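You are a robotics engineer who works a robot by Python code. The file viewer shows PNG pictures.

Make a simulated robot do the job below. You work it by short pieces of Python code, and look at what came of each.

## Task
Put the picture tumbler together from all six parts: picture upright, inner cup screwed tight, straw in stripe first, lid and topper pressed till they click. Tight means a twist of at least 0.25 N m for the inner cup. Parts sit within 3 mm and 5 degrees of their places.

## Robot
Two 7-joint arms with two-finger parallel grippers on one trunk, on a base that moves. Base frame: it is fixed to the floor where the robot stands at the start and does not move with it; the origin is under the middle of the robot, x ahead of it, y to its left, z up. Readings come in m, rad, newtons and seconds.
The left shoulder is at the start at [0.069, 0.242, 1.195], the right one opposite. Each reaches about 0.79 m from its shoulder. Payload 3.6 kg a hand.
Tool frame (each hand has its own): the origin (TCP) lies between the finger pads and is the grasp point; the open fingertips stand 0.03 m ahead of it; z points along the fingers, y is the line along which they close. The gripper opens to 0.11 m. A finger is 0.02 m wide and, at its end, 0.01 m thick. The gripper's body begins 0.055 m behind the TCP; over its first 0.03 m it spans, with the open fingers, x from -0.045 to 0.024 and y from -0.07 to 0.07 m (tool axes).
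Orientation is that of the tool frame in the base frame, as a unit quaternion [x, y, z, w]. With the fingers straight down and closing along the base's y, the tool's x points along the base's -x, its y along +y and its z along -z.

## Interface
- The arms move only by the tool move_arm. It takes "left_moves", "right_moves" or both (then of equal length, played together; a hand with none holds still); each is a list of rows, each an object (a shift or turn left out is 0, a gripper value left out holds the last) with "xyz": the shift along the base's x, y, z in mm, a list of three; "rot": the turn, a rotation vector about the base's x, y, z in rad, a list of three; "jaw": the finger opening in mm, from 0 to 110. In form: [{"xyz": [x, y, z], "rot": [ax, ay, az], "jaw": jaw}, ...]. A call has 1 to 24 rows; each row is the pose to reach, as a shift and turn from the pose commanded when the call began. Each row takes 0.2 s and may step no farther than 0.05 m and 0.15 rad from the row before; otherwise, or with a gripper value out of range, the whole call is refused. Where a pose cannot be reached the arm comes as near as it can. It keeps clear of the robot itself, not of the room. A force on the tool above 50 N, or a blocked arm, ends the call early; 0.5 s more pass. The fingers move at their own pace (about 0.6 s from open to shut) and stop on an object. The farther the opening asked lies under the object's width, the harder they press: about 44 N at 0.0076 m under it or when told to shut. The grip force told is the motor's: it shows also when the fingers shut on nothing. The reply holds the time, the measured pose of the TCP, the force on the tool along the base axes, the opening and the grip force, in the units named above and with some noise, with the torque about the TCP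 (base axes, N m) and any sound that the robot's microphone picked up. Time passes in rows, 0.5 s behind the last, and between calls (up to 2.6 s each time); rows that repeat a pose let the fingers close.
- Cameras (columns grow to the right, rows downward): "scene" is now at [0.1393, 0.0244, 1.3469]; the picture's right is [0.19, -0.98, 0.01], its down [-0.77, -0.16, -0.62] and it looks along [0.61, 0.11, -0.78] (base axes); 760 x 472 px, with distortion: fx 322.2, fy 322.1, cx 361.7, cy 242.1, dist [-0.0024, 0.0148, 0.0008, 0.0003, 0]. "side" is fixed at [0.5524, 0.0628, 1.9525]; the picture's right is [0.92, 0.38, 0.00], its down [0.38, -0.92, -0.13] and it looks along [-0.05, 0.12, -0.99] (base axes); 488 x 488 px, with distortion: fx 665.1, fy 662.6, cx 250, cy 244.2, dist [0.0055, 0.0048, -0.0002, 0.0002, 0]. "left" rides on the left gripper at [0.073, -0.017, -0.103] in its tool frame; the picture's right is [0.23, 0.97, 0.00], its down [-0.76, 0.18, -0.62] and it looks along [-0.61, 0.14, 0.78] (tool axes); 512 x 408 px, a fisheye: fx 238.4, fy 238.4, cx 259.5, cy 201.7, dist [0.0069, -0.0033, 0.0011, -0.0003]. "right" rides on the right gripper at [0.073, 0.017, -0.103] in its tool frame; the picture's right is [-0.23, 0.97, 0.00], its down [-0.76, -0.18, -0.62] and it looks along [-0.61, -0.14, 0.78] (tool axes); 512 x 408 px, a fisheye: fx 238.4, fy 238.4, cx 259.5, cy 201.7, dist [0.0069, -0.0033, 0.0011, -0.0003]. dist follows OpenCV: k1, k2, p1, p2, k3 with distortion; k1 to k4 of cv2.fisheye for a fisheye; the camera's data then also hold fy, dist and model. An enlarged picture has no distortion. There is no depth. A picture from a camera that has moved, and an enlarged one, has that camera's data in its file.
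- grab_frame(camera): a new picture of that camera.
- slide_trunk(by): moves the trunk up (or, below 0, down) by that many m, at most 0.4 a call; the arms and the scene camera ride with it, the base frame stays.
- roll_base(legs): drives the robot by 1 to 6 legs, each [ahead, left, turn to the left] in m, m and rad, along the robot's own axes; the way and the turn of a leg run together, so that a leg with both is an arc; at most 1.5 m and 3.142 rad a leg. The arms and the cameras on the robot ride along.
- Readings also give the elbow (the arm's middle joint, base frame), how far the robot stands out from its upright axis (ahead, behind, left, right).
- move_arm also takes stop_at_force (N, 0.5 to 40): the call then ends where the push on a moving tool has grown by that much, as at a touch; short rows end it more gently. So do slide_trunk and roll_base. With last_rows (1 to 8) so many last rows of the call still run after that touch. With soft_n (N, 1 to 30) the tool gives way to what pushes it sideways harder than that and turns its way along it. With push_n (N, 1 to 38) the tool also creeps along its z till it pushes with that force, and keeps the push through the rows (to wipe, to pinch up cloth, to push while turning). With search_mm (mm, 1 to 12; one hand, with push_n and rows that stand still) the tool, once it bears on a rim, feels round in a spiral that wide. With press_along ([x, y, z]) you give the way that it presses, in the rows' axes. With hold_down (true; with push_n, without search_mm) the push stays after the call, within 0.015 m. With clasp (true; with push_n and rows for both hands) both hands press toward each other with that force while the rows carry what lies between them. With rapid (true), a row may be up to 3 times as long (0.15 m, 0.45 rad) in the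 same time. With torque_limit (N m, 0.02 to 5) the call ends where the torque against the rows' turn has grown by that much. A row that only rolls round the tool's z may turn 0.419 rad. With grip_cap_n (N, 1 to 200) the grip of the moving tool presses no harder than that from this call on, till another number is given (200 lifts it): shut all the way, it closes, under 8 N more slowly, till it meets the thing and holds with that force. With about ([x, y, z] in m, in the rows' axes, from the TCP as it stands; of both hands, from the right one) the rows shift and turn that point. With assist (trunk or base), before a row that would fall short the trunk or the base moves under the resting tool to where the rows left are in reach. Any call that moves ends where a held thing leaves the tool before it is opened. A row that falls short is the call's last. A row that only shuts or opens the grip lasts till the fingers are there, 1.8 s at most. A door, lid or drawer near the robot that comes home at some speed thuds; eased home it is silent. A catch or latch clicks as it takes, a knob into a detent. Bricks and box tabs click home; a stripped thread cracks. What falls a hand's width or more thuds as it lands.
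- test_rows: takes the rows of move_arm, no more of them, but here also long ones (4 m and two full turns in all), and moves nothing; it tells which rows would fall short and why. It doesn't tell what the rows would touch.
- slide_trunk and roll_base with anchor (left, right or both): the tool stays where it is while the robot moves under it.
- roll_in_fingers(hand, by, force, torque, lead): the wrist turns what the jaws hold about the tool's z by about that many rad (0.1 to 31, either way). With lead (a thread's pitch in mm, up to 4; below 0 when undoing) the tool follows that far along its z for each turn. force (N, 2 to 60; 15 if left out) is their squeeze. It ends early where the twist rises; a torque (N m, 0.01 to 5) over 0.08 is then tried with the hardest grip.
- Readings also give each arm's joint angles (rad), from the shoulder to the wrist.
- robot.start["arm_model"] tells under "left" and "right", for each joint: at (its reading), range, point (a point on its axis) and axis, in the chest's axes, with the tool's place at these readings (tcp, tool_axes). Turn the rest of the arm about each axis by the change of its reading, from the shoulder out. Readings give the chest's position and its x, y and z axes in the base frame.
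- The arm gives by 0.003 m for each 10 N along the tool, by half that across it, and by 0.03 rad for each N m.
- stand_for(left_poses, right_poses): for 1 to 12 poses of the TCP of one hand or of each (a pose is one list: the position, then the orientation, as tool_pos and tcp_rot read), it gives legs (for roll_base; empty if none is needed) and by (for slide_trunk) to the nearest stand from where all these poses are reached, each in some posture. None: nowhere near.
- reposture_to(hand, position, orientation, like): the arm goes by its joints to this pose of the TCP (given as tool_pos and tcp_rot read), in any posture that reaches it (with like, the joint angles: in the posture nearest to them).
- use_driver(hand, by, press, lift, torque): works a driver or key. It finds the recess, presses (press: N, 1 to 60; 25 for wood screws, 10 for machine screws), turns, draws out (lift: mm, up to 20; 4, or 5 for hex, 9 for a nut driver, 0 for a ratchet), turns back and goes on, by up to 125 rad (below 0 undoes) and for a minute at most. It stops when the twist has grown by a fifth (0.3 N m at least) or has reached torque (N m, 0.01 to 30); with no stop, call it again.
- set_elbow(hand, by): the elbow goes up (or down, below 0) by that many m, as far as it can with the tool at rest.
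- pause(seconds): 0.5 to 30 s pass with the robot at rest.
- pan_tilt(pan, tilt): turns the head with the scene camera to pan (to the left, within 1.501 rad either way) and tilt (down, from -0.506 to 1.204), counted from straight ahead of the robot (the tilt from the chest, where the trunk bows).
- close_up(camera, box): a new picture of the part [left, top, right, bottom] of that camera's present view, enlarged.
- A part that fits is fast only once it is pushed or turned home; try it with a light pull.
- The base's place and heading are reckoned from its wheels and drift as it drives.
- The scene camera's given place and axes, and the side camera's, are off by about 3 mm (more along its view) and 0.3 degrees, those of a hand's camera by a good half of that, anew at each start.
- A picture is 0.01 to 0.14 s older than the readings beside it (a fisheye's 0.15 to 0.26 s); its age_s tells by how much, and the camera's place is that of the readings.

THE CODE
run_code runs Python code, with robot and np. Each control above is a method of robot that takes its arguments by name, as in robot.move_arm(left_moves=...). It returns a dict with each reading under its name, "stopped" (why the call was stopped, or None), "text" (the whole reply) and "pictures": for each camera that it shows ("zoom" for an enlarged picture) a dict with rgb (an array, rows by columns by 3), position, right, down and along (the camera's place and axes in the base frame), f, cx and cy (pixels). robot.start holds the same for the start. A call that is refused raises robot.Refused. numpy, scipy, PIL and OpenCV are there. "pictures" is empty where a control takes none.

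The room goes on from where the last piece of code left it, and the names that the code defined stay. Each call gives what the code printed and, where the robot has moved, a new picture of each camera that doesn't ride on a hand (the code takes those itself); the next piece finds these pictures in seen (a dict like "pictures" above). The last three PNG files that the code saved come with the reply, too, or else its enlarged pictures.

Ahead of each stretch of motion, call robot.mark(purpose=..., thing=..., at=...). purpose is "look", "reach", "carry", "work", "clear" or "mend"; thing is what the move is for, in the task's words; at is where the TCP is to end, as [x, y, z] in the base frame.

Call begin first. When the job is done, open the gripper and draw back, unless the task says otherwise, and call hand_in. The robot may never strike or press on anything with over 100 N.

Request:
begin()

```text
The code runs in /workdir/runs/start0.
time_s: 0.0
left_tool_pos: [0.4139, 0.3611, 1.2055]
left_tcp_rot: [-0.001, 1.0, -0.001, 0.0]
left_ft_force: [0.1, -0.1, 0.7]
left_moment: [0.01, -0.01, -0.01]
left_grip_width: 0.1099
left_grip_force: 0.0
left_joint angles: [2.492, 1.094, -1.923, 1.794, 2.855, -2.339, 1.56]
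left_elbow: [0.192, 0.5073, 1.3068]
right_tool_pos: [0.4937, -0.4095, 1.1237]
right_tcp_rot: [0.0, 1.0, -0.001, 0.001]
right_ft_force: [-0.7, -0.9, -0.3]
right_moment: [-0.01, 0.01, 0.0]
right_grip_width: 0.11
right_grip_force: 0.1
right_joint angles: [1.953, 1.091, -1.557, 1.494, -2.293, 2.278, 2.733]
right_elbow: [0.2324, -0.5054, 1.2395]
trunk travel left (down, up): [-0.311, 0.452]
robot x, y, heading: [0.0018, 0.0009, -0.001]
stands out: [0.547, 0.276, 0.587, 0.557]
chest position: [0.0409, 0.0089, 1.1995]
chest axes: [[0.9913, -0.0003, -0.1318], [-0.0007, 1.0, -0.0072], [0.1318, 0.0073, 0.9912]]
head pan, tilt: [0.194, 0.906]
at 0 s; pictures: scene, side
```

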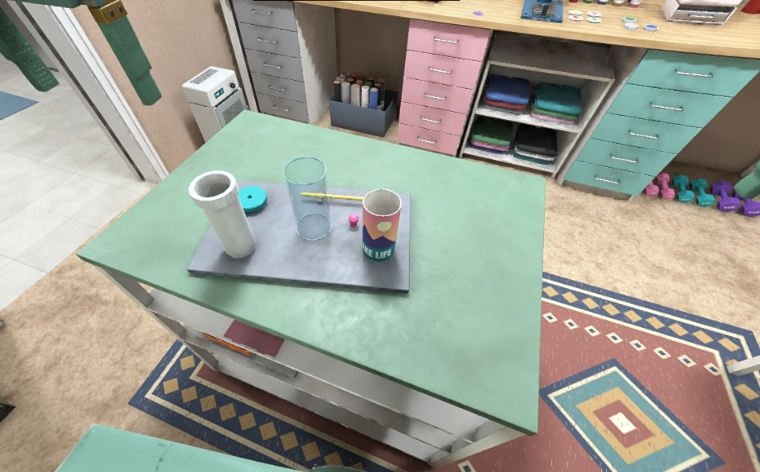

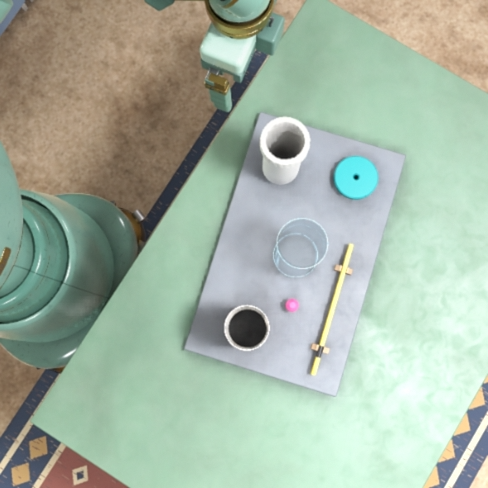

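```python
from PIL import Image
print(robot.start.keys())
print(robot.start['arm_model'])
for k,v in robot.start['pictures'].items(): print(k,{a:b for a,b in v.items() if a!='rgb'})
z1=robot.close_up(camera='scene',box=[175,140,425,300])
print(z1['text'])
z2=robot.close_up(camera='side',box=[170,100,420,410])
for z in (z1,z2):
    print({a:(b if a!='rgb' else b.shape) for a,b in z['pictures']['zoom'].items()})
```

```text
dict_keys(['stopped', 'text', 'time_s', 'left_tool_pos', 'left_tcp_rot', 'left_ft_force', 'left_moment', 'left_grip_width', 'left_grip_force', 'left_joint angles', 'left_elbow', 'right_tool_pos', 'right_tcp_rot', 'right_ft_force', 'right_moment', 'right_grip_width', 'right_grip_force', 'right_joint angles', 'right_elbow', 'trunk travel left (down, up)', 'robot x, y, heading', 'stands out', 'chest position', 'chest axes', 'head pan, tilt', 'pictures', 'arm_model'])
{'left': {'at': [2.49285, 1.09432, -1.92335, 1.79385, 2.85449, -2.33944, 1.5605], 'range': [[-1.15192, 2.96706], [-0.40143, 2.56563], [-2.56563, 2.56563], [0.03491, 2.51327], [-2.86234, 2.86234], [-2.86234, 2.86234], [-3.00197, 3.00197]], 'point': [[0.027, 0.165, 0.0008], [0.0269, 0.2331, 0.0013], [0.053, 0.316, 0.036], [0.1366, 0.4969, 0.1299], [0.2141, 0.4624, 0.1761], [0.3514, 0.3413, 0.2456], [0.3585, 0.3421, 0.1911]], 'axis': [[0.001, -1.0, -0.0072], [-0.7933, -0.0051, 0.6088], [-0.2784, -0.8862, -0.3702], [0.5576, 0.1647, -0.8136], [-0.7011, 0.6182, -0.3553], [-0.9227, -0.0161, 0.3851], [-0.1279, -0.0136, 0.9917]], 'slides': [False, False, False, False, False, False, False], 'tcp': [0.3757, 0.3439, 0.0572], 'tool_axes': [[-0.9918, -0.0005, -0.1279], [-0.0022, 0.9999, 0.0134], [0.1279, 0.0136, -0.9917]]}, 'right': {'at': [1.95337, 1.09118, -1.55753, 1.494, -2.29249, 2.27748, 2.73336], 'range':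 [[-1.15192, 2.96706], [-0.40143, 2.56563], [-2.56563, 2.56563], [0.03491, 2.51327], [-2.86234, 2.86234], [-2.86234, 2.86234], [-3.00197, 3.00197]], 'point': [[0.0273, -0.1823, -0.0017], [0.0274, -0.2504, -0.0022], [0.0676, -0.3335, 0.0131], [0.1854, -0.514, 0.0588], [0.2744, -0.5049, 0.0954], [0.4409, -0.4284, 0.1646], [0.4479, -0.4277, 0.1101]], 'axis': [[0.001, -1.0, -0.0072], [0.3679, 0.007, -0.9298], [0.4299, -0.888, 0.1634], [-0.3788, -0.0131, 0.9254], [0.8501, 0.3902, 0.3536], [0.4042, 0.8011, -0.4414], [0.1278, 0.0134, -0.9917]], 'slides': [False, False, False, False, False, False, False], 'tcp': [0.4652, -0.4259, -0.0238], 'tool_axes': [[-0.9918, 0.0009, -0.1278], [-0.0008, 0.9999, 0.0134], [0.1278, 0.0134, -0.9917]]}}
scene {'position': array([0.1393, 0.0244, 1.3469]), 'right': array([ 0.194 , -0.981 ,  0.0082]), 'down': array([-0.7685, -0.1571, -0.6202]), 'along': array([ 0.6097,  0.114 , -0.7844]), 'f': 322.2, 'cx': 361.7, 'cy': 242.1, 'fy': 322.1, 'dist': array([-0.0024,  0.0148,  0.0008,  0.0003,  0.    ]), 'model': 'radial', 'age_s': 0.025}
right {'position': array([ 0.4211, -0.3929,  1.2277]), 'right': array([ 2.280e-01,  9.737e-01, -3.000e-04]), 'down': array([ 0.7598, -0.1777,  0.6254]), 'along': array([ 0.6089, -0.1428, -0.7803]), 'f': 238.4, 'cx': 259.5, 'cy': 201.7, 'fy': 238.4, 'dist': array([ 0.0069, -0.0033,  0.0011, -0.0003]), 'model': 'fisheye', 'age_s': 0.213}
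left {'position': array([0.3428, 0.3452, 1.3081]), 'right': array([-0.2292,  0.9734, -0.0012]), 'down': array([0.7598, 0.1797, 0.6248]), 'along': array([ 0.6083,  0.1422, -0.7808]), 'f': 238.4, 'cx': 259.5, 'cy': 201.7, 'fy': 238.4, 'dist': array([ 0.0069, -0.0033,  0.0011, -0.0003]), 'model': 'fisheye', 'age_s': 0.25}
side {'position': array([0.5524, 0.0628, 1.9525]), 'right': array([0.9241, 0.3821, 0.    ]), 'down': array([ 0.3788, -0.9161, -0.131 ]), 'along': array([-0.05  ,  0.121 , -0.9914]), 'f': 665.1, 'cx': 250.0, 'cy': 244.2, 'fy': 662.6, 'dist': array([ 0.0055,  0.0048, -0.0002,  0.0002,  0.    ]), 'model': 'radial', 'age_s': 0.036}
2.95 times; it has an f, cx and cy of its own
{'position': array([0.1393, 0.0244, 1.3469]), 'right': array([ 0.194 , -0.981 ,  0.0082]), 'down': array([-0.7685, -0.1571, -0.6202]), 'along': array([ 0.6097,  0.114 , -0.7844]), 'f': 951.0, 'cx': 561.9, 'cy': 301.6, 'age_s': 0.025, 'rgb': (473, 760, 3)}
{'position': array([0.5524, 0.0628, 1.9525]), 'right': array([0.9241, 0.3821, 0.    ]), 'down': array([ 0.3788, -0.9161, -0.131 ]), 'along': array([-0.05  ,  0.121 , -0.9914]), 'f': 1043.4, 'cx': 173.3, 'cy': 226.9, 'age_s': 0.036, 'rgb': (488, 488, 3)}
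at 0 s; pictures: 002_zoom.png, 003_zoom.png
```

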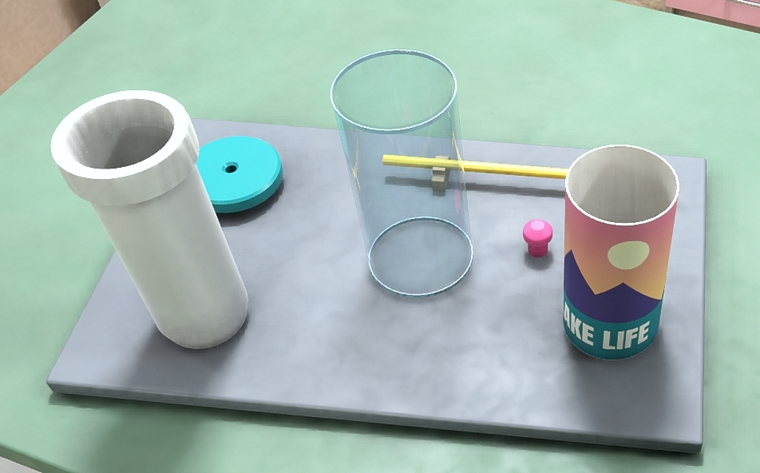

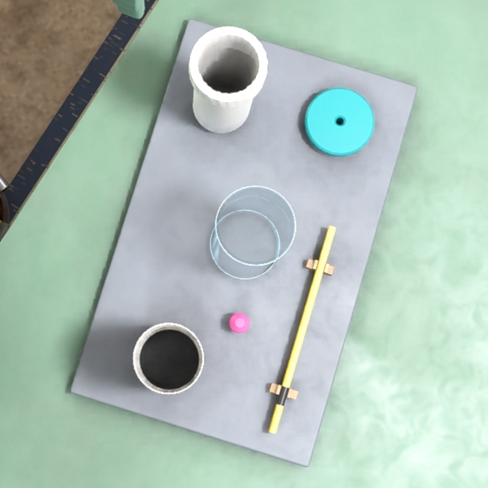

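```python
Z={}
def zoom(name,cam,box):
    z=robot.close_up(camera=cam,box=box)
    Z[name]=z['pictures']['zoom']
    print(name,z['text'],{a:b for a,b in Z[name].items() if a in('f','cx','cy')})
    return Z[name]
zoom('sc_cup','scene',[160,165,300,265])
zoom('sc_shell','scene',[245,150,380,245])
zoom('sc_pic','scene',[310,183,440,268])
```

```text
sc_cup 4.72 times; it has an f, cx and cy of its own {'f': 1520.2, 'cx': 1001.1, 'cy': 364.3}
sc_shell 4.97 times; it has an f, cx and cy of its own {'f': 1599.8, 'cx': 624.5, 'cy': 457.9}
sc_pic 5.56 times; it has an f, cx and cy of its own {'f': 1789.9, 'cx': 306.1, 'cy': 328.4}
at 0 s; pictures: 004_zoom.png, 005_zoom.png, 006_zoom.png
```

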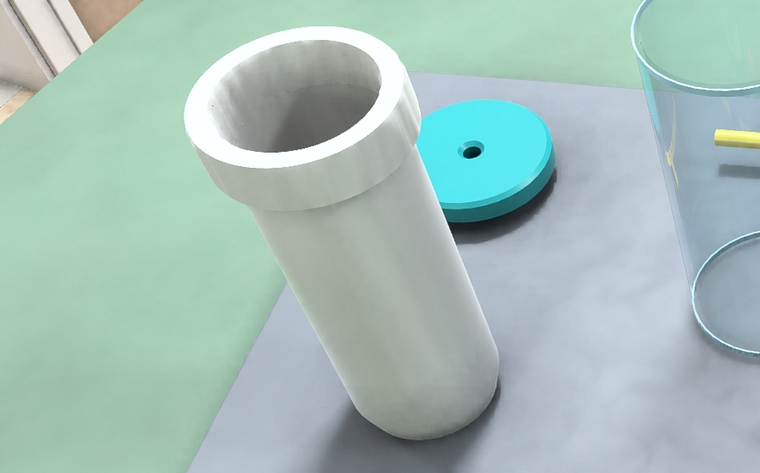

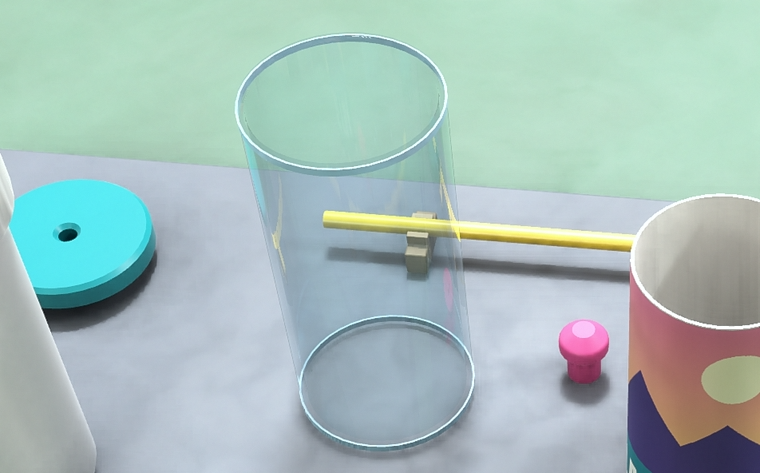

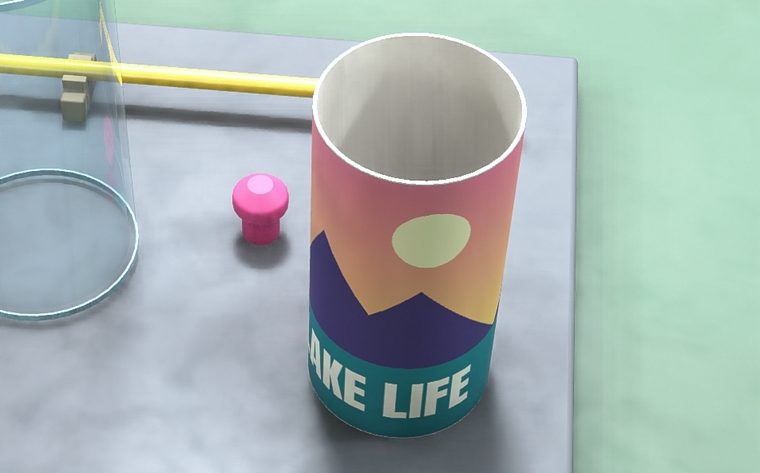

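```python
zoom('sd_cup','side',[245,110,326,191])
zoom('sd_shell','side',[260,207,341,288])
zoom('sd_pic','side',[220,280,305,365])
```

```text
sd_cup 6.01 times; it has an f, cx and cy of its own {'f': 3995.1, 'cx': 30.7, 'cy': 808.8}
sd_shell 6.00 times; it has an f, cx and cy of its own {'f': 3991.0, 'cx': -59.3, 'cy': 224.0}
sd_pic 5.72 times; it has an f, cx and cy of its own {'f': 3805.0, 'cx': 172.4, 'cy': -205.7}
at 0 s; pictures: 007_zoom.png, 008_zoom.png, 009_zoom.png
```

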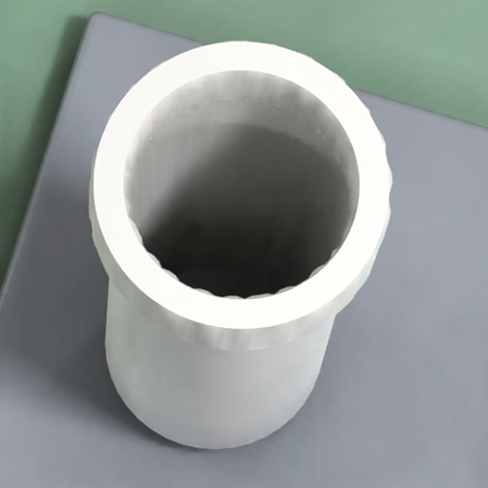

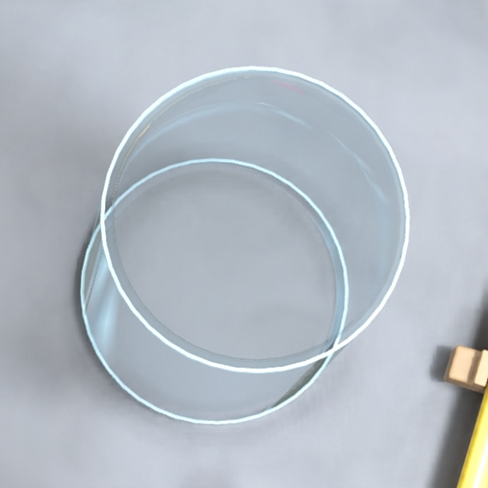

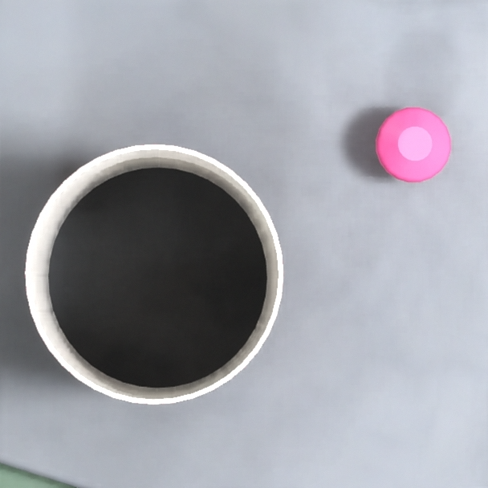

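```python
zoom('sd_lid','side',[315,137,396,218])
zoom('sd_straw1','side',[300,230,381,311])
zoom('sd_straw2','side',[275,298,356,379])
```

```text
sd_lid 6.00 times; it has an f, cx and cy of its own {'f': 3991.0, 'cx': -389.0, 'cy': 645.5}
sd_straw1 6.00 times; it has an f, cx and cy of its own {'f': 3991.0, 'cx': -299.0, 'cy': 85.4}
sd_straw2 6.00 times; it has an f, cx and cy of its own {'f': 3991.0, 'cx': -149.1, 'cy': -324.1}
at 0 s; pictures: 010_zoom.png, 011_zoom.png, 012_zoom.png
```

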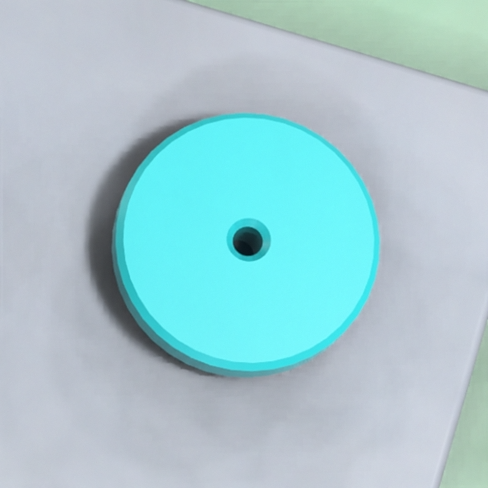

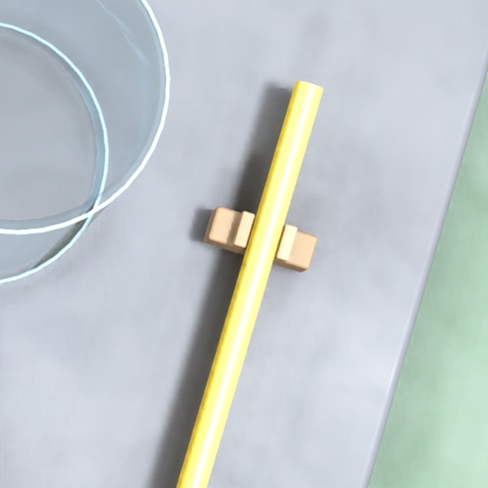

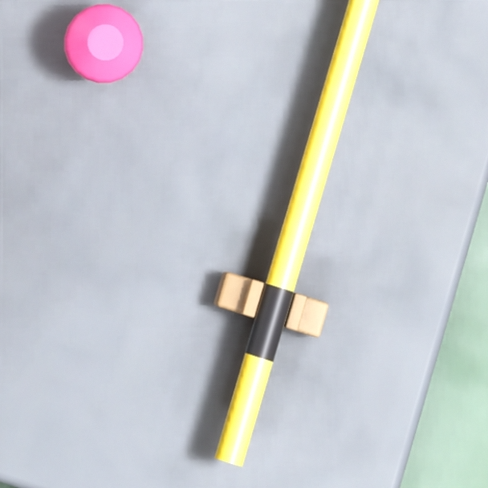

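```python
def grab(cam,name=None):
    p=robot.grab_frame(camera=cam)['pictures'][cam]
    name=name or cam
    Z[name]=p
    Image.fromarray(p['rgb']).save(name+'.png')
    return p
grab('left','l0');grab('right','r0')
```

```text
at 0 s; pictures: l0.png, r0.png
```

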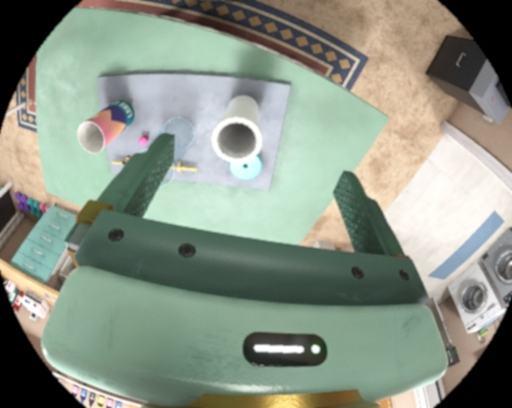

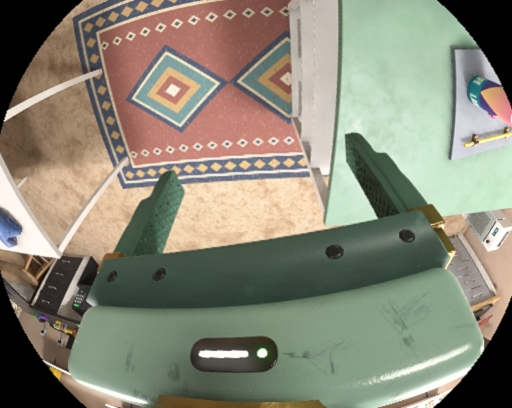

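```python
import cv2
from scipy.optimize import least_squares
from scipy.spatial.transform import Rotation as Rot
from scipy import ndimage as ndi
np.set_printoptions(precision=4,suppress=True,linewidth=150)
def camR(c): 
    R=np.array([c['right'],c['down'],c['along']],float)
    u,s,vt=np.linalg.svd(R); return u@vt
def proj(P,c):
    P=np.atleast_2d(P); q=(P-c['position'])@camR(c).T
    if c.get('model')=='fisheye':
        r=np.hypot(q[:,0],q[:,1]); th=np.arctan2(r,q[:,2]); k=c['dist']
        td=th*(1+k[0]*th**2+k[1]*th**4+k[2]*th**6+k[3]*th**8)
        x=q[:,0]/r*td;y=q[:,1]/r*td
    else:
        x=q[:,0]/q[:,2];y=q[:,1]/q[:,2]
        if c.get('model')=='radial':
            k1,k2,p1,p2,k3=c['dist'];r2=x*x+y*y;d=1+k1*r2+k2*r2**2+k3*r2**3
            x,y=x*d+2*p1*x*y+p2*(r2+2*x*x), y*d+p1*(r2+2*y*y)+2*p2*x*y
    return np.c_[c['f']*x+c['cx'],c.get('fy',c['f'])*y+c['cy']]
def ray(px,c):
    px=np.atleast_2d(np.array(px,float))
    K=np.array([[c['f'],0,c['cx']],[0,c.get('fy',c['f']),c['cy']],[0,0,1]])
    if c.get('model')=='fisheye': n=cv2.fisheye.undistortPoints(px[:,None,:],K,np.array(c['dist'],float))[:,0]
    elif c.get('model')=='radial': n=cv2.undistortPoints(px[:,None,:],K,np.array(c['dist'],float))[:,0]
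    else: n=(px-[c['cx'],c['cy']])/c['f']
    d=np.c_[n,np.ones(len(n))]@camR(c); return d/np.linalg.norm(d,axis=1)[:,None]
def atz(px,c,z):
    d=ray(px,c); t=(z-c['position'][2])/d[:,2]; return c['position']+d*t[:,None]
def tri(*obs):
    A=np.zeros((3,3));b=np.zeros(3)
    for px,c in obs:
        d=ray(px,c)[0];M=np.eye(3)-np.outer(d,d);A+=M;b+=M@c['position']
    P=np.linalg.solve(A,b)
    e=[np.linalg.norm(np.cross(P-c['position'],ray(px,c)[0])) for px,c in obs]
    return P,np.array(e)
Z['sc_all']=z1['pictures']['zoom'];Z['sd_all']=z2['pictures']['zoom']
print('mat corners')
print(tri(((48,381),Z['sc_all']),((188,20),Z['sd_all'])))
print(tri(((703,444),Z['sc_all']),((71,391),Z['sd_all'])))
print(tri(((706,158),Z['sc_all']),((308,465),Z['sd_all'])))
print('lid hole',tri(((470.5,149.5),Z['sc_cup']),((248.5,239.5),Z['sd_lid'])))
print('topper top',tri(((260.5,184),Z['sc_pic']),((414.5,143.5),Z['sd_pic'])))
print('straw end',tri(((323.5,219),Z['sc_shell']),((310,84),Z['sd_straw1'])))
print('shell top',tri(((341,103),Z['sc_shell']),((255,219),Z['sd_shell'])))
print('shell bot',tri(((387,382),Z['sc_shell']),((214,291),Z['sd_shell'])))
print('pic top',tri(((420,108),Z['sc_pic']),((154,274),Z['sd_pic'])))
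print('cup top',tri(((295,97),Z['sc_cup']),((242,184),Z['sd_cup'])))
```

```text
mat corners
(array([0.42  , 0.4267, 0.8113]), array([0.0003, 0.0003]))
(array([ 0.4608, -0.0075,  0.8087]), array([0.0019, 0.0019]))
(array([0.7266, 0.0177, 0.8106]), array([0.0018, 0.0018]))
lid hole (array([0.6203, 0.3786, 0.8296]), array([0.0003, 0.0003]))
topper top (array([0.6009, 0.1301, 0.8383]), array([0.0007, 0.0007]))
straw end (array([0.6557, 0.2665, 0.8264]), array([0.0004, 0.0004]))
shell top (array([0.5747, 0.2134, 0.9684]), array([0.0006, 0.0006]))
shell bot (array([0.575 , 0.2135, 0.8131]), array([0.0005, 0.0005]))
pic top (array([0.5458, 0.0656, 0.9456]), array([0.0009, 0.0009]))
cup top (array([0.4922, 0.3471, 0.9807]), array([0.0006, 0.0006]))
at 0 s; pictures: none, as the robot has not moved
```

```python
def circ(c,r,n=90,a0=0,a1=2*np.pi):
    a=np.linspace(a0,a1,n,endpoint=False); return np.c_[c[0]+r*np.cos(a),c[1]+r*np.sin(a),np.full(n,c[2])]
def fitc(obs,x0,fixz=None):
    # obs: list of (pixels, cam)
    def res(x):
        z=x[2] if fixz is None else fixz
        o=[]
        for px,c in obs:
            P=atz(px,c,z); o.append(np.hypot(P[:,0]-x[0],P[:,1]-x[1])-x[3])
        return np.concatenate(o)*1000
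    s=least_squares(res,x0,loss='soft_l1',f_scale=0.3)
    if fixz is not None: s.x[2]=fixz
    return s.x,np.std(s.fun)
def edges(c,cen,r,mode,w=6,n=90,a0=0,a1=2*np.pi,chan=None):
    g=c['rgb'].astype(float); g=g.mean(2) if chan is None else g@np.array(chan,float)
    g=ndi.gaussian_filter(g,0.7)
    p=proj(circ(cen,r,n,a0,a1),c); p2=proj(circ(cen,r,n,a0+1e-3,a1+1e-3),c); po=proj(circ(cen,r*1.05,n,a0,a1),c)
    t=p2-p;nn=np.c_[t[:,1],-t[:,0]];nn/=np.linalg.norm(nn,axis=1)[:,None];nn*=np.sign(((po-p)*nn).sum(1))[:,None]
    s=np.arange(-w,w+.01,.1);out=[]
    for a,b in zip(p,nn):
        q=a+s[:,None]*b
        if q.min()<1 or q[:,0].max()>g.shape[1]-2 or q[:,1].max()>g.shape[0]-2: continue
        v=ndi.map_coordinates(g,[q[:,1],q[:,0]],order=3,prefilter=False)
        d={'ridge':v,'down':-np.gradient(v),'up':np.gradient(v),'any':abs(np.gradient(v))}[mode]
        out.append(q[np.argmax(d)])
    return np.array(out)
def show(c,polys,name,scale=2,pts=None):
    im=cv2.resize(c['rgb'],None,fx=scale,fy=scale,interpolation=cv2.INTER_CUBIC).copy()
    for P in polys:
        for p in proj(P,c): cv2.circle(im,tuple(np.round((p+.5)*scale-.5).astype(int).tolist()),1,(255,0,0),-1)
    if pts is not None:
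        for p in pts: cv2.circle(im,tuple(np.round((p+.5)*scale-.5).astype(int).tolist()),1,(0,0,255),-1)
    Image.fromarray(im).save(name+'.png')
man={
'shell_top':[([(236,108),(447,98),(355,34),(330,172)],'sc_shell'),([(103,215),(408,220),(255,68),(255,370)],'sd_shell')],
'shell_bot':[([(300,385),(474,377),(394,317),(382,447)],'sc_shell'),([(83,290),(346,292),(215,160),(215,422)],'sd_shell')],
'pic_top':[([(313,105),(526,110),(420,33),(420,184)],'sc_pic'),([(25,273),(284,274),(155,144),(155,404)],'sd_pic')],
'cup_top':[([(184,115),(404,78),(325,26),(270,168)],'sc_cup'),([(93,184),(390,185),(242,41),(242,328)],'sd_cup')],
'cup_in':[([(207,110),(381,82),(320,40),(275,152)],'sc_cup'),([(124,184),(359,185),(242,70),(242,298)],'sd_cup')],
'lid_top':[([(547,143),(485,99),(455,203),(520,182),(430,115)],'sc_cup'),([(123,238),(374,240),(248,116),(248,363)],'sd_lid')],
}
F={}
for k,v in man.items():
    x,e=fitc([(np.array(p,float),Z[c]) for p,c in v],[*tri(*[(np.mean(p,0),Z[c]) for p,c in v])[0],.035]);F[k]=x
    mode={'shell_top':'ridge','shell_bot':'ridge','pic_top':'down','cup_top':'down','cup_in':'up','lid_top':'down'}[k]
    # per camera fit at common z
    obs=[]
    for p,c in v:
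        xi,_=fitc([(np.array(p,float),Z[c])],x,fixz=x[2])
        obs.append((edges(Z[c],xi[:3],xi[3],mode,w=4),Z[c]))
    x2,e2=fitc(obs,x);F[k]=x2
    print(k,x,round(e,2),x2,round(e2,2))
    for o in obs: print('     ',*fitc([o],x2,fixz=x2[2]))
```

```text
shell_top [0.5747 0.2129 0.9698 0.0383] 0.75 [0.5745 0.2131 0.9706 0.0379] 0.51
      [0.5747 0.2124 0.9706 0.0379] 0.05151844142493841
      [0.5743 0.2138 0.9706 0.0379] 0.050308800075793116
shell_bot [0.5751 0.2134 0.8144 0.0379] 0.49 [0.5749 0.2133 0.8158 0.0379] 0.39
      [0.5751 0.2128 0.8158 0.038 ] 0.05092699557085709
      [0.5748 0.2138 0.8158 0.0379] 0.18268711574721444
pic_top [0.5459 0.066  0.9463 0.0339] 0.66 [0.5456 0.0658 0.9468 0.0339] 0.59
      [0.5457 0.065  0.9468 0.0339] 0.07329623768741339
      [0.5456 0.0666 0.9468 0.0338] 0.04164880778900389
cup_top [0.4922 0.3464 0.9822 0.0372] 0.52 [0.4924 0.3466 0.9821 0.0373] 0.51
      [0.4926 0.3461 0.9821 0.0373] 0.24223649833902847
      [0.4919 0.3471 0.9821 0.0371] 0.22465030436821276
cup_in [0.4922 0.3466 0.9822 0.0294] 0.47 [0.4923 0.3466 0.9821 0.0295] 0.73
      [0.4926 0.346  0.9821 0.0295] 0.4320720605514946
      [0.4919 0.3474 0.9821 0.0293] 0.2981870044214682
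lid_top [0.6203 0.3786 0.8295 0.0362] 0.52 [0.6203 0.3785 0.8297 0.036 ] 1.32
      [0.6204 0.3772 0.8297 0.0354] 1.462938049751257
      [0.6201 0.3788 0.8297 0.036 ] 0.037895211344806806
at 0 s; pictures: none, as the robot has not moved
```

```python
cup=np.array([0.4926,0.3461]);lid=np.array([0.6204,0.3783]);top=np.array([0.6010,0.1294])
show(Z['sc_cup'],[circ([*cup,.9811],.0383),circ([*cup,.9641],.0383),circ([*cup,.9641],.031),circ([*cup,.817],.031),circ([*cup,.812],.027),circ([*lid,.8277],.038),circ([*lid,.8197],.038),circ([*lid,.812],.028)],'a')
show(Z['sc_pic'],[circ([.5457,.065,.812],.0337),circ([*top,.812],.007,30),circ([*top,.8383],.005,30),circ([*top,.830],.0108,40)],'b')
show(Z['sd_shell'],[circ([.5743,.2138,.9706],.0355),circ([.5743,.2138,.9706],.0385)],'c')
print('straw',atz([(310,84)],Z['sd_straw1'],.8264),atz([(229,464),(280,289),(259,358)],Z['sd_straw2'],.8264))
print('rests',atz([(263,238),(209,222),(316,252)],Z['sd_straw1'],.824),atz([(273,305)],Z['sd_straw2'],.824))
sd=robot.start['pictures']['side'];sc=robot.start['pictures']['scene']
print('table',tri(((33,420),sd),((537,433),sc)),atz([(305,0),(33,420)],sd,.80),atz([(77,255),(537,433),(545,177),(246,110)],sc,.8))
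```

```text
straw [[0.6556 0.2669 0.8264]] [[0.6767 0.0366 0.8264]
 [0.6721 0.0866 0.8264]
 [0.6737 0.0667 0.8264]]
rests [[0.6595 0.2211 0.824 ]
 [0.6437 0.2195 0.824 ]
 [0.6749 0.2232 0.824 ]] [[0.6722 0.0818 0.824 ]]
table (array([ 0.2673, -0.2189,  0.7922]), array([0.0032, 0.0032])) [[ 0.4141  0.6614  0.8   ]
 [ 0.2706 -0.214   0.8   ]] [[ 0.4136  0.6741  0.8   ]
 [ 0.2645 -0.2187  0.8   ]
 [ 0.8709 -0.3196  0.8   ]
 [ 1.0175  0.5695  0.8   ]]
at 0 s; pictures: a.png, b.png, c.png
```

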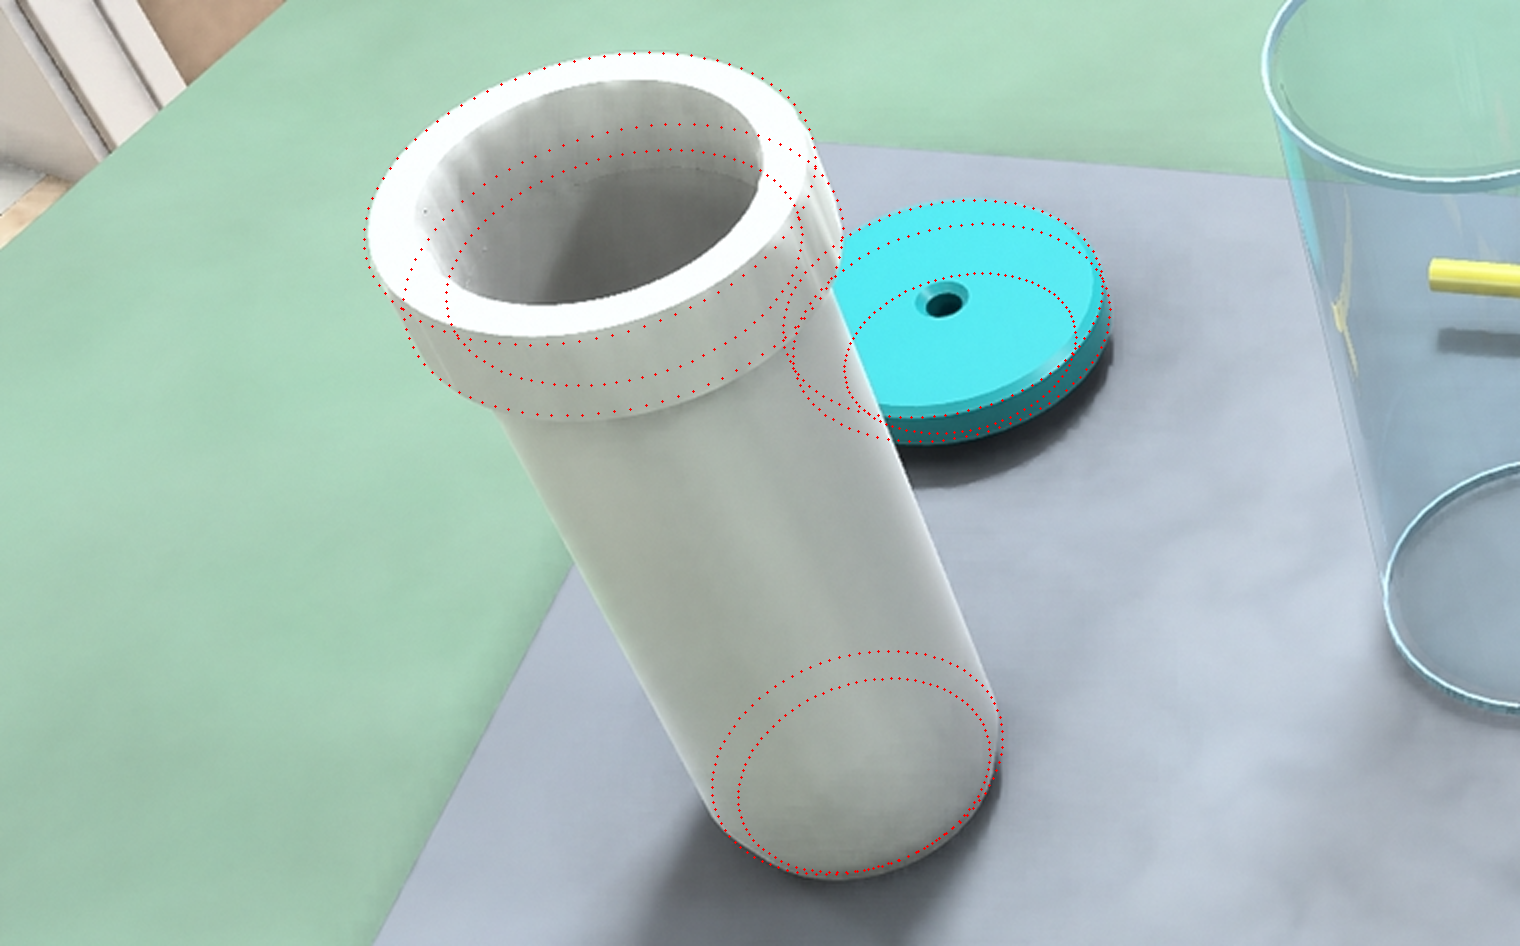

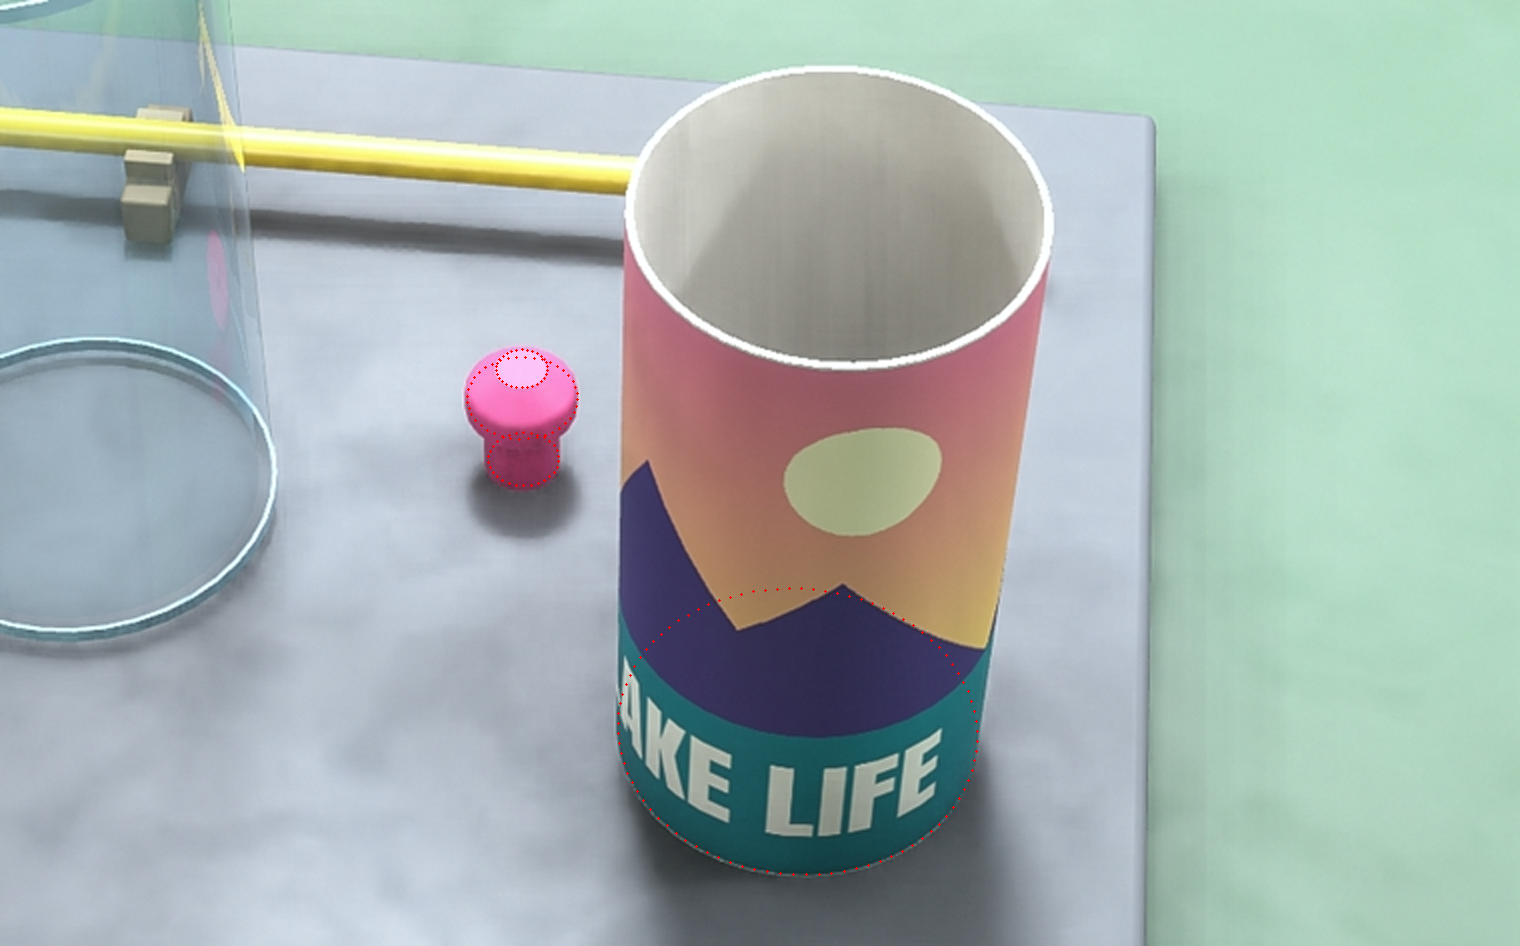

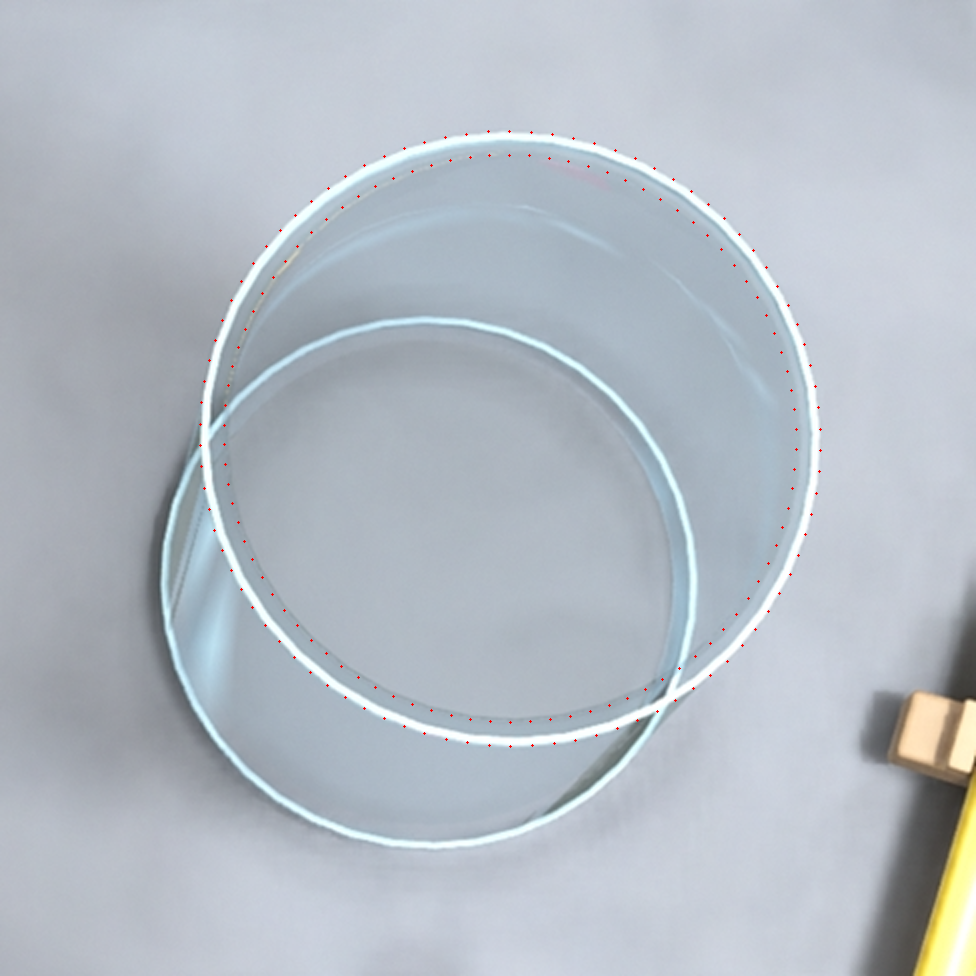

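```python
S=dict(robot.start)
AM=robot.start['arm_model']
def fk(hand,q,st=None):
    st=st or S; m=AM[hand]
    R=np.eye(3);t=np.zeros(3);pts=[]
    for i in range(7):
        p=np.array(m['point'][i]);a=np.array(m['axis'][i]);a=a/np.linalg.norm(a)
        pts.append(R@p+t)
        Ri=Rot.from_rotvec(a*(q[i]-m['at'][i])).as_matrix()
        t=R@(p-Ri@p)+t;R=R@Ri
    C=np.array(st['chest axes']).T;c=np.array(st['chest position'])
    return C@(R@np.array(m['tcp'])+t)+c, C@R@np.array(m['tool_axes']).T, np.array(pts)@C.T+c
def ik(hand,p,R,q0,st=None):
    rg=np.array(AM[hand]['range']);q0=np.clip(q0,rg[:,0]+.021,rg[:,1]-.021)
    def res(q):
        a,B,_=fk(hand,q,st); return np.r_[(a-p)*10,Rot.from_matrix(B@R.T).as_rotvec(),(q-q0)*.01]
    s=least_squares(res,q0,bounds=(rg[:,0]+.02,rg[:,1]-.02),max_nfev=60)
    return s.x,np.linalg.norm(s.fun[:3])*100,np.linalg.norm(s.fun[3:6])
def Rz(d):return Rot.from_euler('z',d,degrees=True).as_matrix()
def Ry(d):return Rot.from_euler('y',d,degrees=True).as_matrix()
def Rx(d):return Rot.from_euler('x',d,degrees=True).as_matrix()
D=np.diag([-1.,1,-1])
def pose(heading,tilt,camup=True):
    # fingers point down, leaning by tilt toward heading; camup: camera on the upper/front side
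    return Rz(heading)@Ry(-tilt)@(Rz(180)@D if camup else D)
def quat(R):return Rot.from_matrix(R).as_quat().tolist()
def PQ(p,R):return [float(v) for v in p]+quat(R)
for h in('left','right'):print(fk(h,S[h+'_joint angles']))
shell=np.array([.5745,.2131]);pic=np.array([.5456,.0658]);cup=np.array([.4923,.3466]);lid=np.array([.6203,.3786]);top=np.array([.6009,.1301])
L={'pic':PQ([*pic,.965],D),'pic_hi':PQ([*shell,1.14],D),'cup':PQ([*cup,.997],D),'cup_hi':PQ([*cup,1.17],D),'sh_hi':PQ([*shell,1.17],D),'sh':PQ([*shell,1.0],D),'lid':PQ([*lid,.848],D),
'straw':PQ([.656,.262,.842],pose(-85,45)),'straw_hi':PQ([.565,.225,1.24],pose(-45,45)),'top':PQ([.595,.122,.85],pose(60,25))}
for k,v in L.items():
    a=robot.stand_for(left_poses=[v]);b=robot.stand_for(right_poses=[v]);print(k,'L',a['text'],'| R',b['text'])
for hd in(45,60,80):
  for tl in (60,80):
    print(hd,tl,robot.stand_for(right_poses=[PQ([*shell,.89],pose(hd,tl))])['text'])
```

```text
(array([0.4206, 0.3528, 1.204 ]), array([[-1.    , -0.0002, -0.0048],
       [-0.0002,  1.    ,  0.0057],
       [ 0.0048,  0.0058, -0.9999]]), array([[0.0677, 0.1739, 1.1955],
       [0.0676, 0.242 , 1.1956],
       [0.098 , 0.3251, 1.2259],
       [0.1932, 0.5067, 1.3066],
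       [0.2762, 0.4724, 1.3424],
       [0.4215, 0.3517, 1.394 ],
       [0.4213, 0.3521, 1.339 ]]))
(array([ 0.4992, -0.4172,  1.1177]), array([[-1.    ,  0.0001, -0.0041],
       [ 0.    ,  1.    ,  0.006 ],
       [ 0.0041,  0.0061, -0.9999]]), array([[ 0.0679, -0.1734,  1.1955],
       [ 0.0679, -0.2415,  1.1955],
       [ 0.1099, -0.3245,  1.206 ],
       [ 0.2329, -0.5047,  1.237 ],
       [ 0.3259, -0.4953,  1.2615],
       [ 0.5   , -0.4184,  1.3076],
       [ 0.4997, -0.4181,  1.2527]]))
pic L legs: []
by: -0.1 | R legs: [[0.075, 0.075, 0.0]]
by: 0.0
pic_hi L legs: [[0.075, 0.0, 0.0]]
by: 0.0 | R legs: [[0.075, 0.15, 0.0], [0.0, 0.0, 0.262]]
by: 0.0
cup L legs: []
by: 0.0 | R legs: [[0.075, 0.3, 0.0]]
by: 0.0
cup_hi L legs: []
by: 0.0 | R legs: [[0.075, 0.3, 0.0]]
by: 0.0
sh_hi L legs: [[0.075, 0.0, 0.0]]
by: 0.0 | R legs: [[0.075, 0.225, 0.0], [0.0, 0.0, 0.262]]
by: 0.0
sh L legs: []
by: -0.1 | R legs: [[0.075, 0.15, 0.0], [0.0, 0.0, 0.262]]
by: 0.0
lid L legs: [[0.075, 0.0, 0.0]]
by: -0.1 | R legs: [[0.15, 0.375, 0.0]]
by: -0.1
straw L legs: []
by: -0.3 | R legs: [[0.15, 0.375, 0.0]]
by: -0.1
straw_hi L legs: []
by: 0.0 | R legs: [[0.075, 0.3, 0.0]]
by: 0.0
top L legs: [[0.075, 0.0, 0.0]]
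by: 0.0 | R legs: [[0.075, 0.0, 0.0]]
by: -0.1
45 60 legs: []
by: -0.2
45 80 legs: []
by: -0.2
60 60 legs: []
by: -0.2
60 80 legs: []
by: -0.2
80 60 legs: [[0.075, 0.0, 0.0]]
by: -0.1
80 80 legs: []
by: -0.2
at 0 s; pictures: scene, side
```

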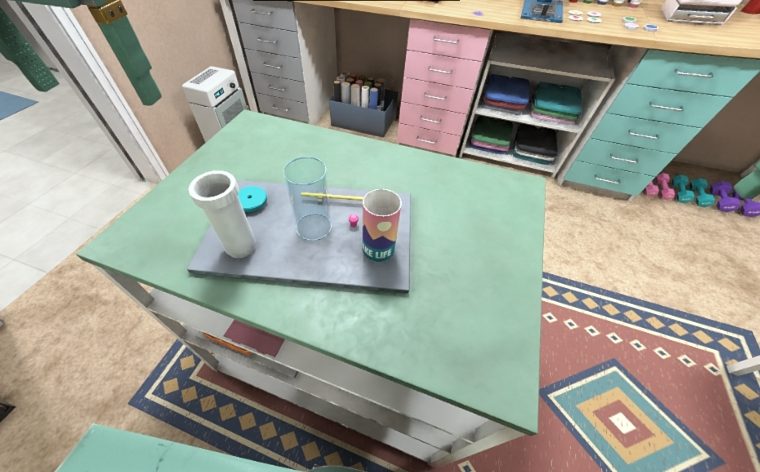

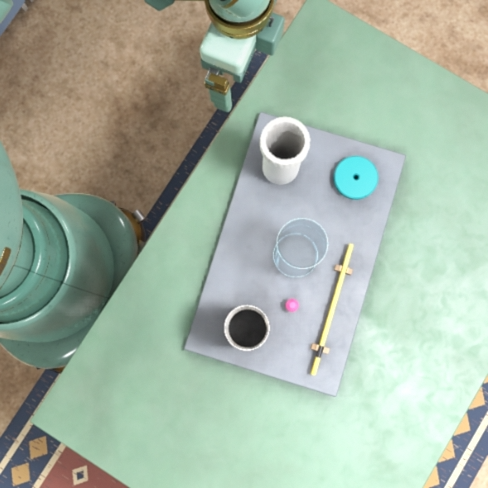

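```python
zoom('sc_front','scene',[60,230,560,472])
zoom('sd_base','side',[0,60,300,440])
zoom('sc_lh','scene',[0,0,200,125])
```

```text
sc_front 1.53 times; it has an f, cx and cy of its own {'f': 492.5, 'cx': 457.3, 'cy': 103.4}
sd_base 1.28 times; it has an f, cx and cy of its own {'f': 851.4, 'cx': 322.2, 'cy': 236.4}
sc_lh 3.75 times; it has an f, cx and cy of its own {'f': 1209.1, 'cx': 1345.9, 'cy': 903.8}
at 0 s; pictures: 042_zoom.png, 043_zoom.png, 044_zoom.png
```

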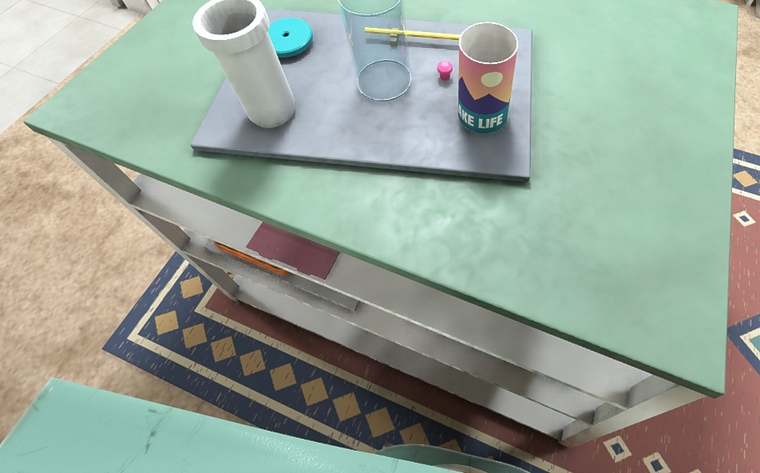

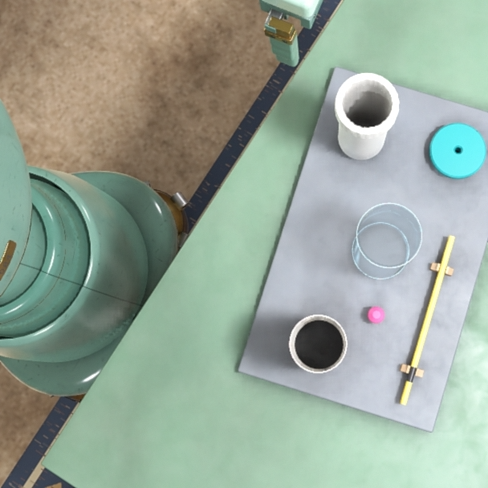

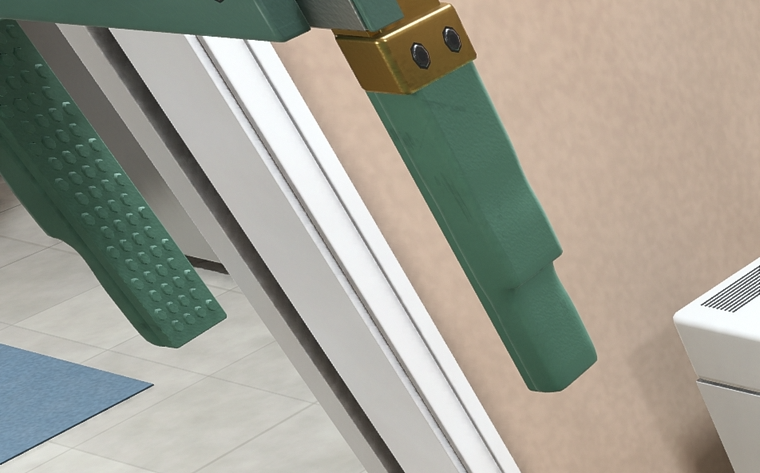

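```python
print('legs',atz([(236,301),(566,447)],Z['sc_front'],0.0))
print('base',atz([(184,198),(176,240),(80,398)],Z['sd_base'],0.1),atz([(147,270),(140,305),(100,350)],Z['sd_base'],0.6))
def tool(hand,st=None):
    st=st or S; return np.array(st[hand+'_tool_pos']),Rot.from_quat(st[hand+'_tcp_rot']).as_matrix()
def fingers(hand,st=None):
    st=st or S; p,R=tool(hand,st);w=st[hand+'_grip_width']/2;o=[]
    for s in(1,-1):
        for x in(-.01,.01):
            o+= [[x,s*w,z] for z in np.linspace(-.03,.03,31)]+[[x,s*(w+y),.03] for y in np.linspace(0,.01,6)]
        for y in (0,.01): o+=[[x,s*(w+y),.03] for x in np.linspace(-.01,.01,11)]
    return np.array(o)@R.T+p
show(Z['sc_lh'],[fingers('left')],'a')
zoom('sd_lh','side',[170,0,290,120]);show(Z['sd_lh'],[fingers('left')],'b')
print(robot.stand_for(left_poses=list(L.values()))['text'])
print(robot.stand_for(left_poses=list(L.values()),right_poses=[PQ([*shell,.89],pose(50,75))]*len(L))['text'])
p,R=tool('left')
for k,v in L.items():
    r=robot.test_rows(left_moves=[{'xyz':((np.array(v[:3])-p)*1000).tolist(),'rot':Rot.from_matrix(Rot.from_quat(v[3:]).as_matrix()@R.T).as_rotvec().tolist()}]);print(k,r['text'])
```

```text
legs [[ 0.4175  0.6632  0.    ]
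 [ 0.2682 -0.2107  0.    ]]
base [[ 0.1443  0.2514  0.1   ]
 [ 0.1656  0.1591  0.1   ]
 [ 0.1131 -0.2317  0.1   ]] [[ 0.2467  0.0713  0.6   ]
 [ 0.2591  0.0162  0.6   ]
 [ 0.2298 -0.0725  0.6   ]]
sd_lh 4.06 times; it has an f, cx and cy of its own {'f': 2699.2, 'cx': 325.0, 'cy': 993.7}
legs: [[0.075, 0.075, 0.0]]
by: -0.1
legs: [[0.075, 0.075, 0.0]]
by: -0.1
pic every row is in reach
pic_hi every row is in reach
cup every row is in reach
cup_hi every row is in reach
sh_hi every row is in reach
sh every row is in reach
lid every row is in reach
straw left hand would fall short: row 1 (row 1: the arm is stretched; short by 0.063 m and 0.262 rad; the last pose is in reach with the trunk moved by -0.15 m; with assist the robot looks for a place from which the rows are in reach)
straw_hi left hand would fall short: row 1 (row 1: joint 5 at its end (1 is at the shoulder); short by 0.188 m and 2.199 rad; another posture of the arm reaches the last pose; with assist the robot looks for a place from which the rows are in reach)
top every row is in reach
at 0 s; pictures: scene, side, a.png, b.png
```

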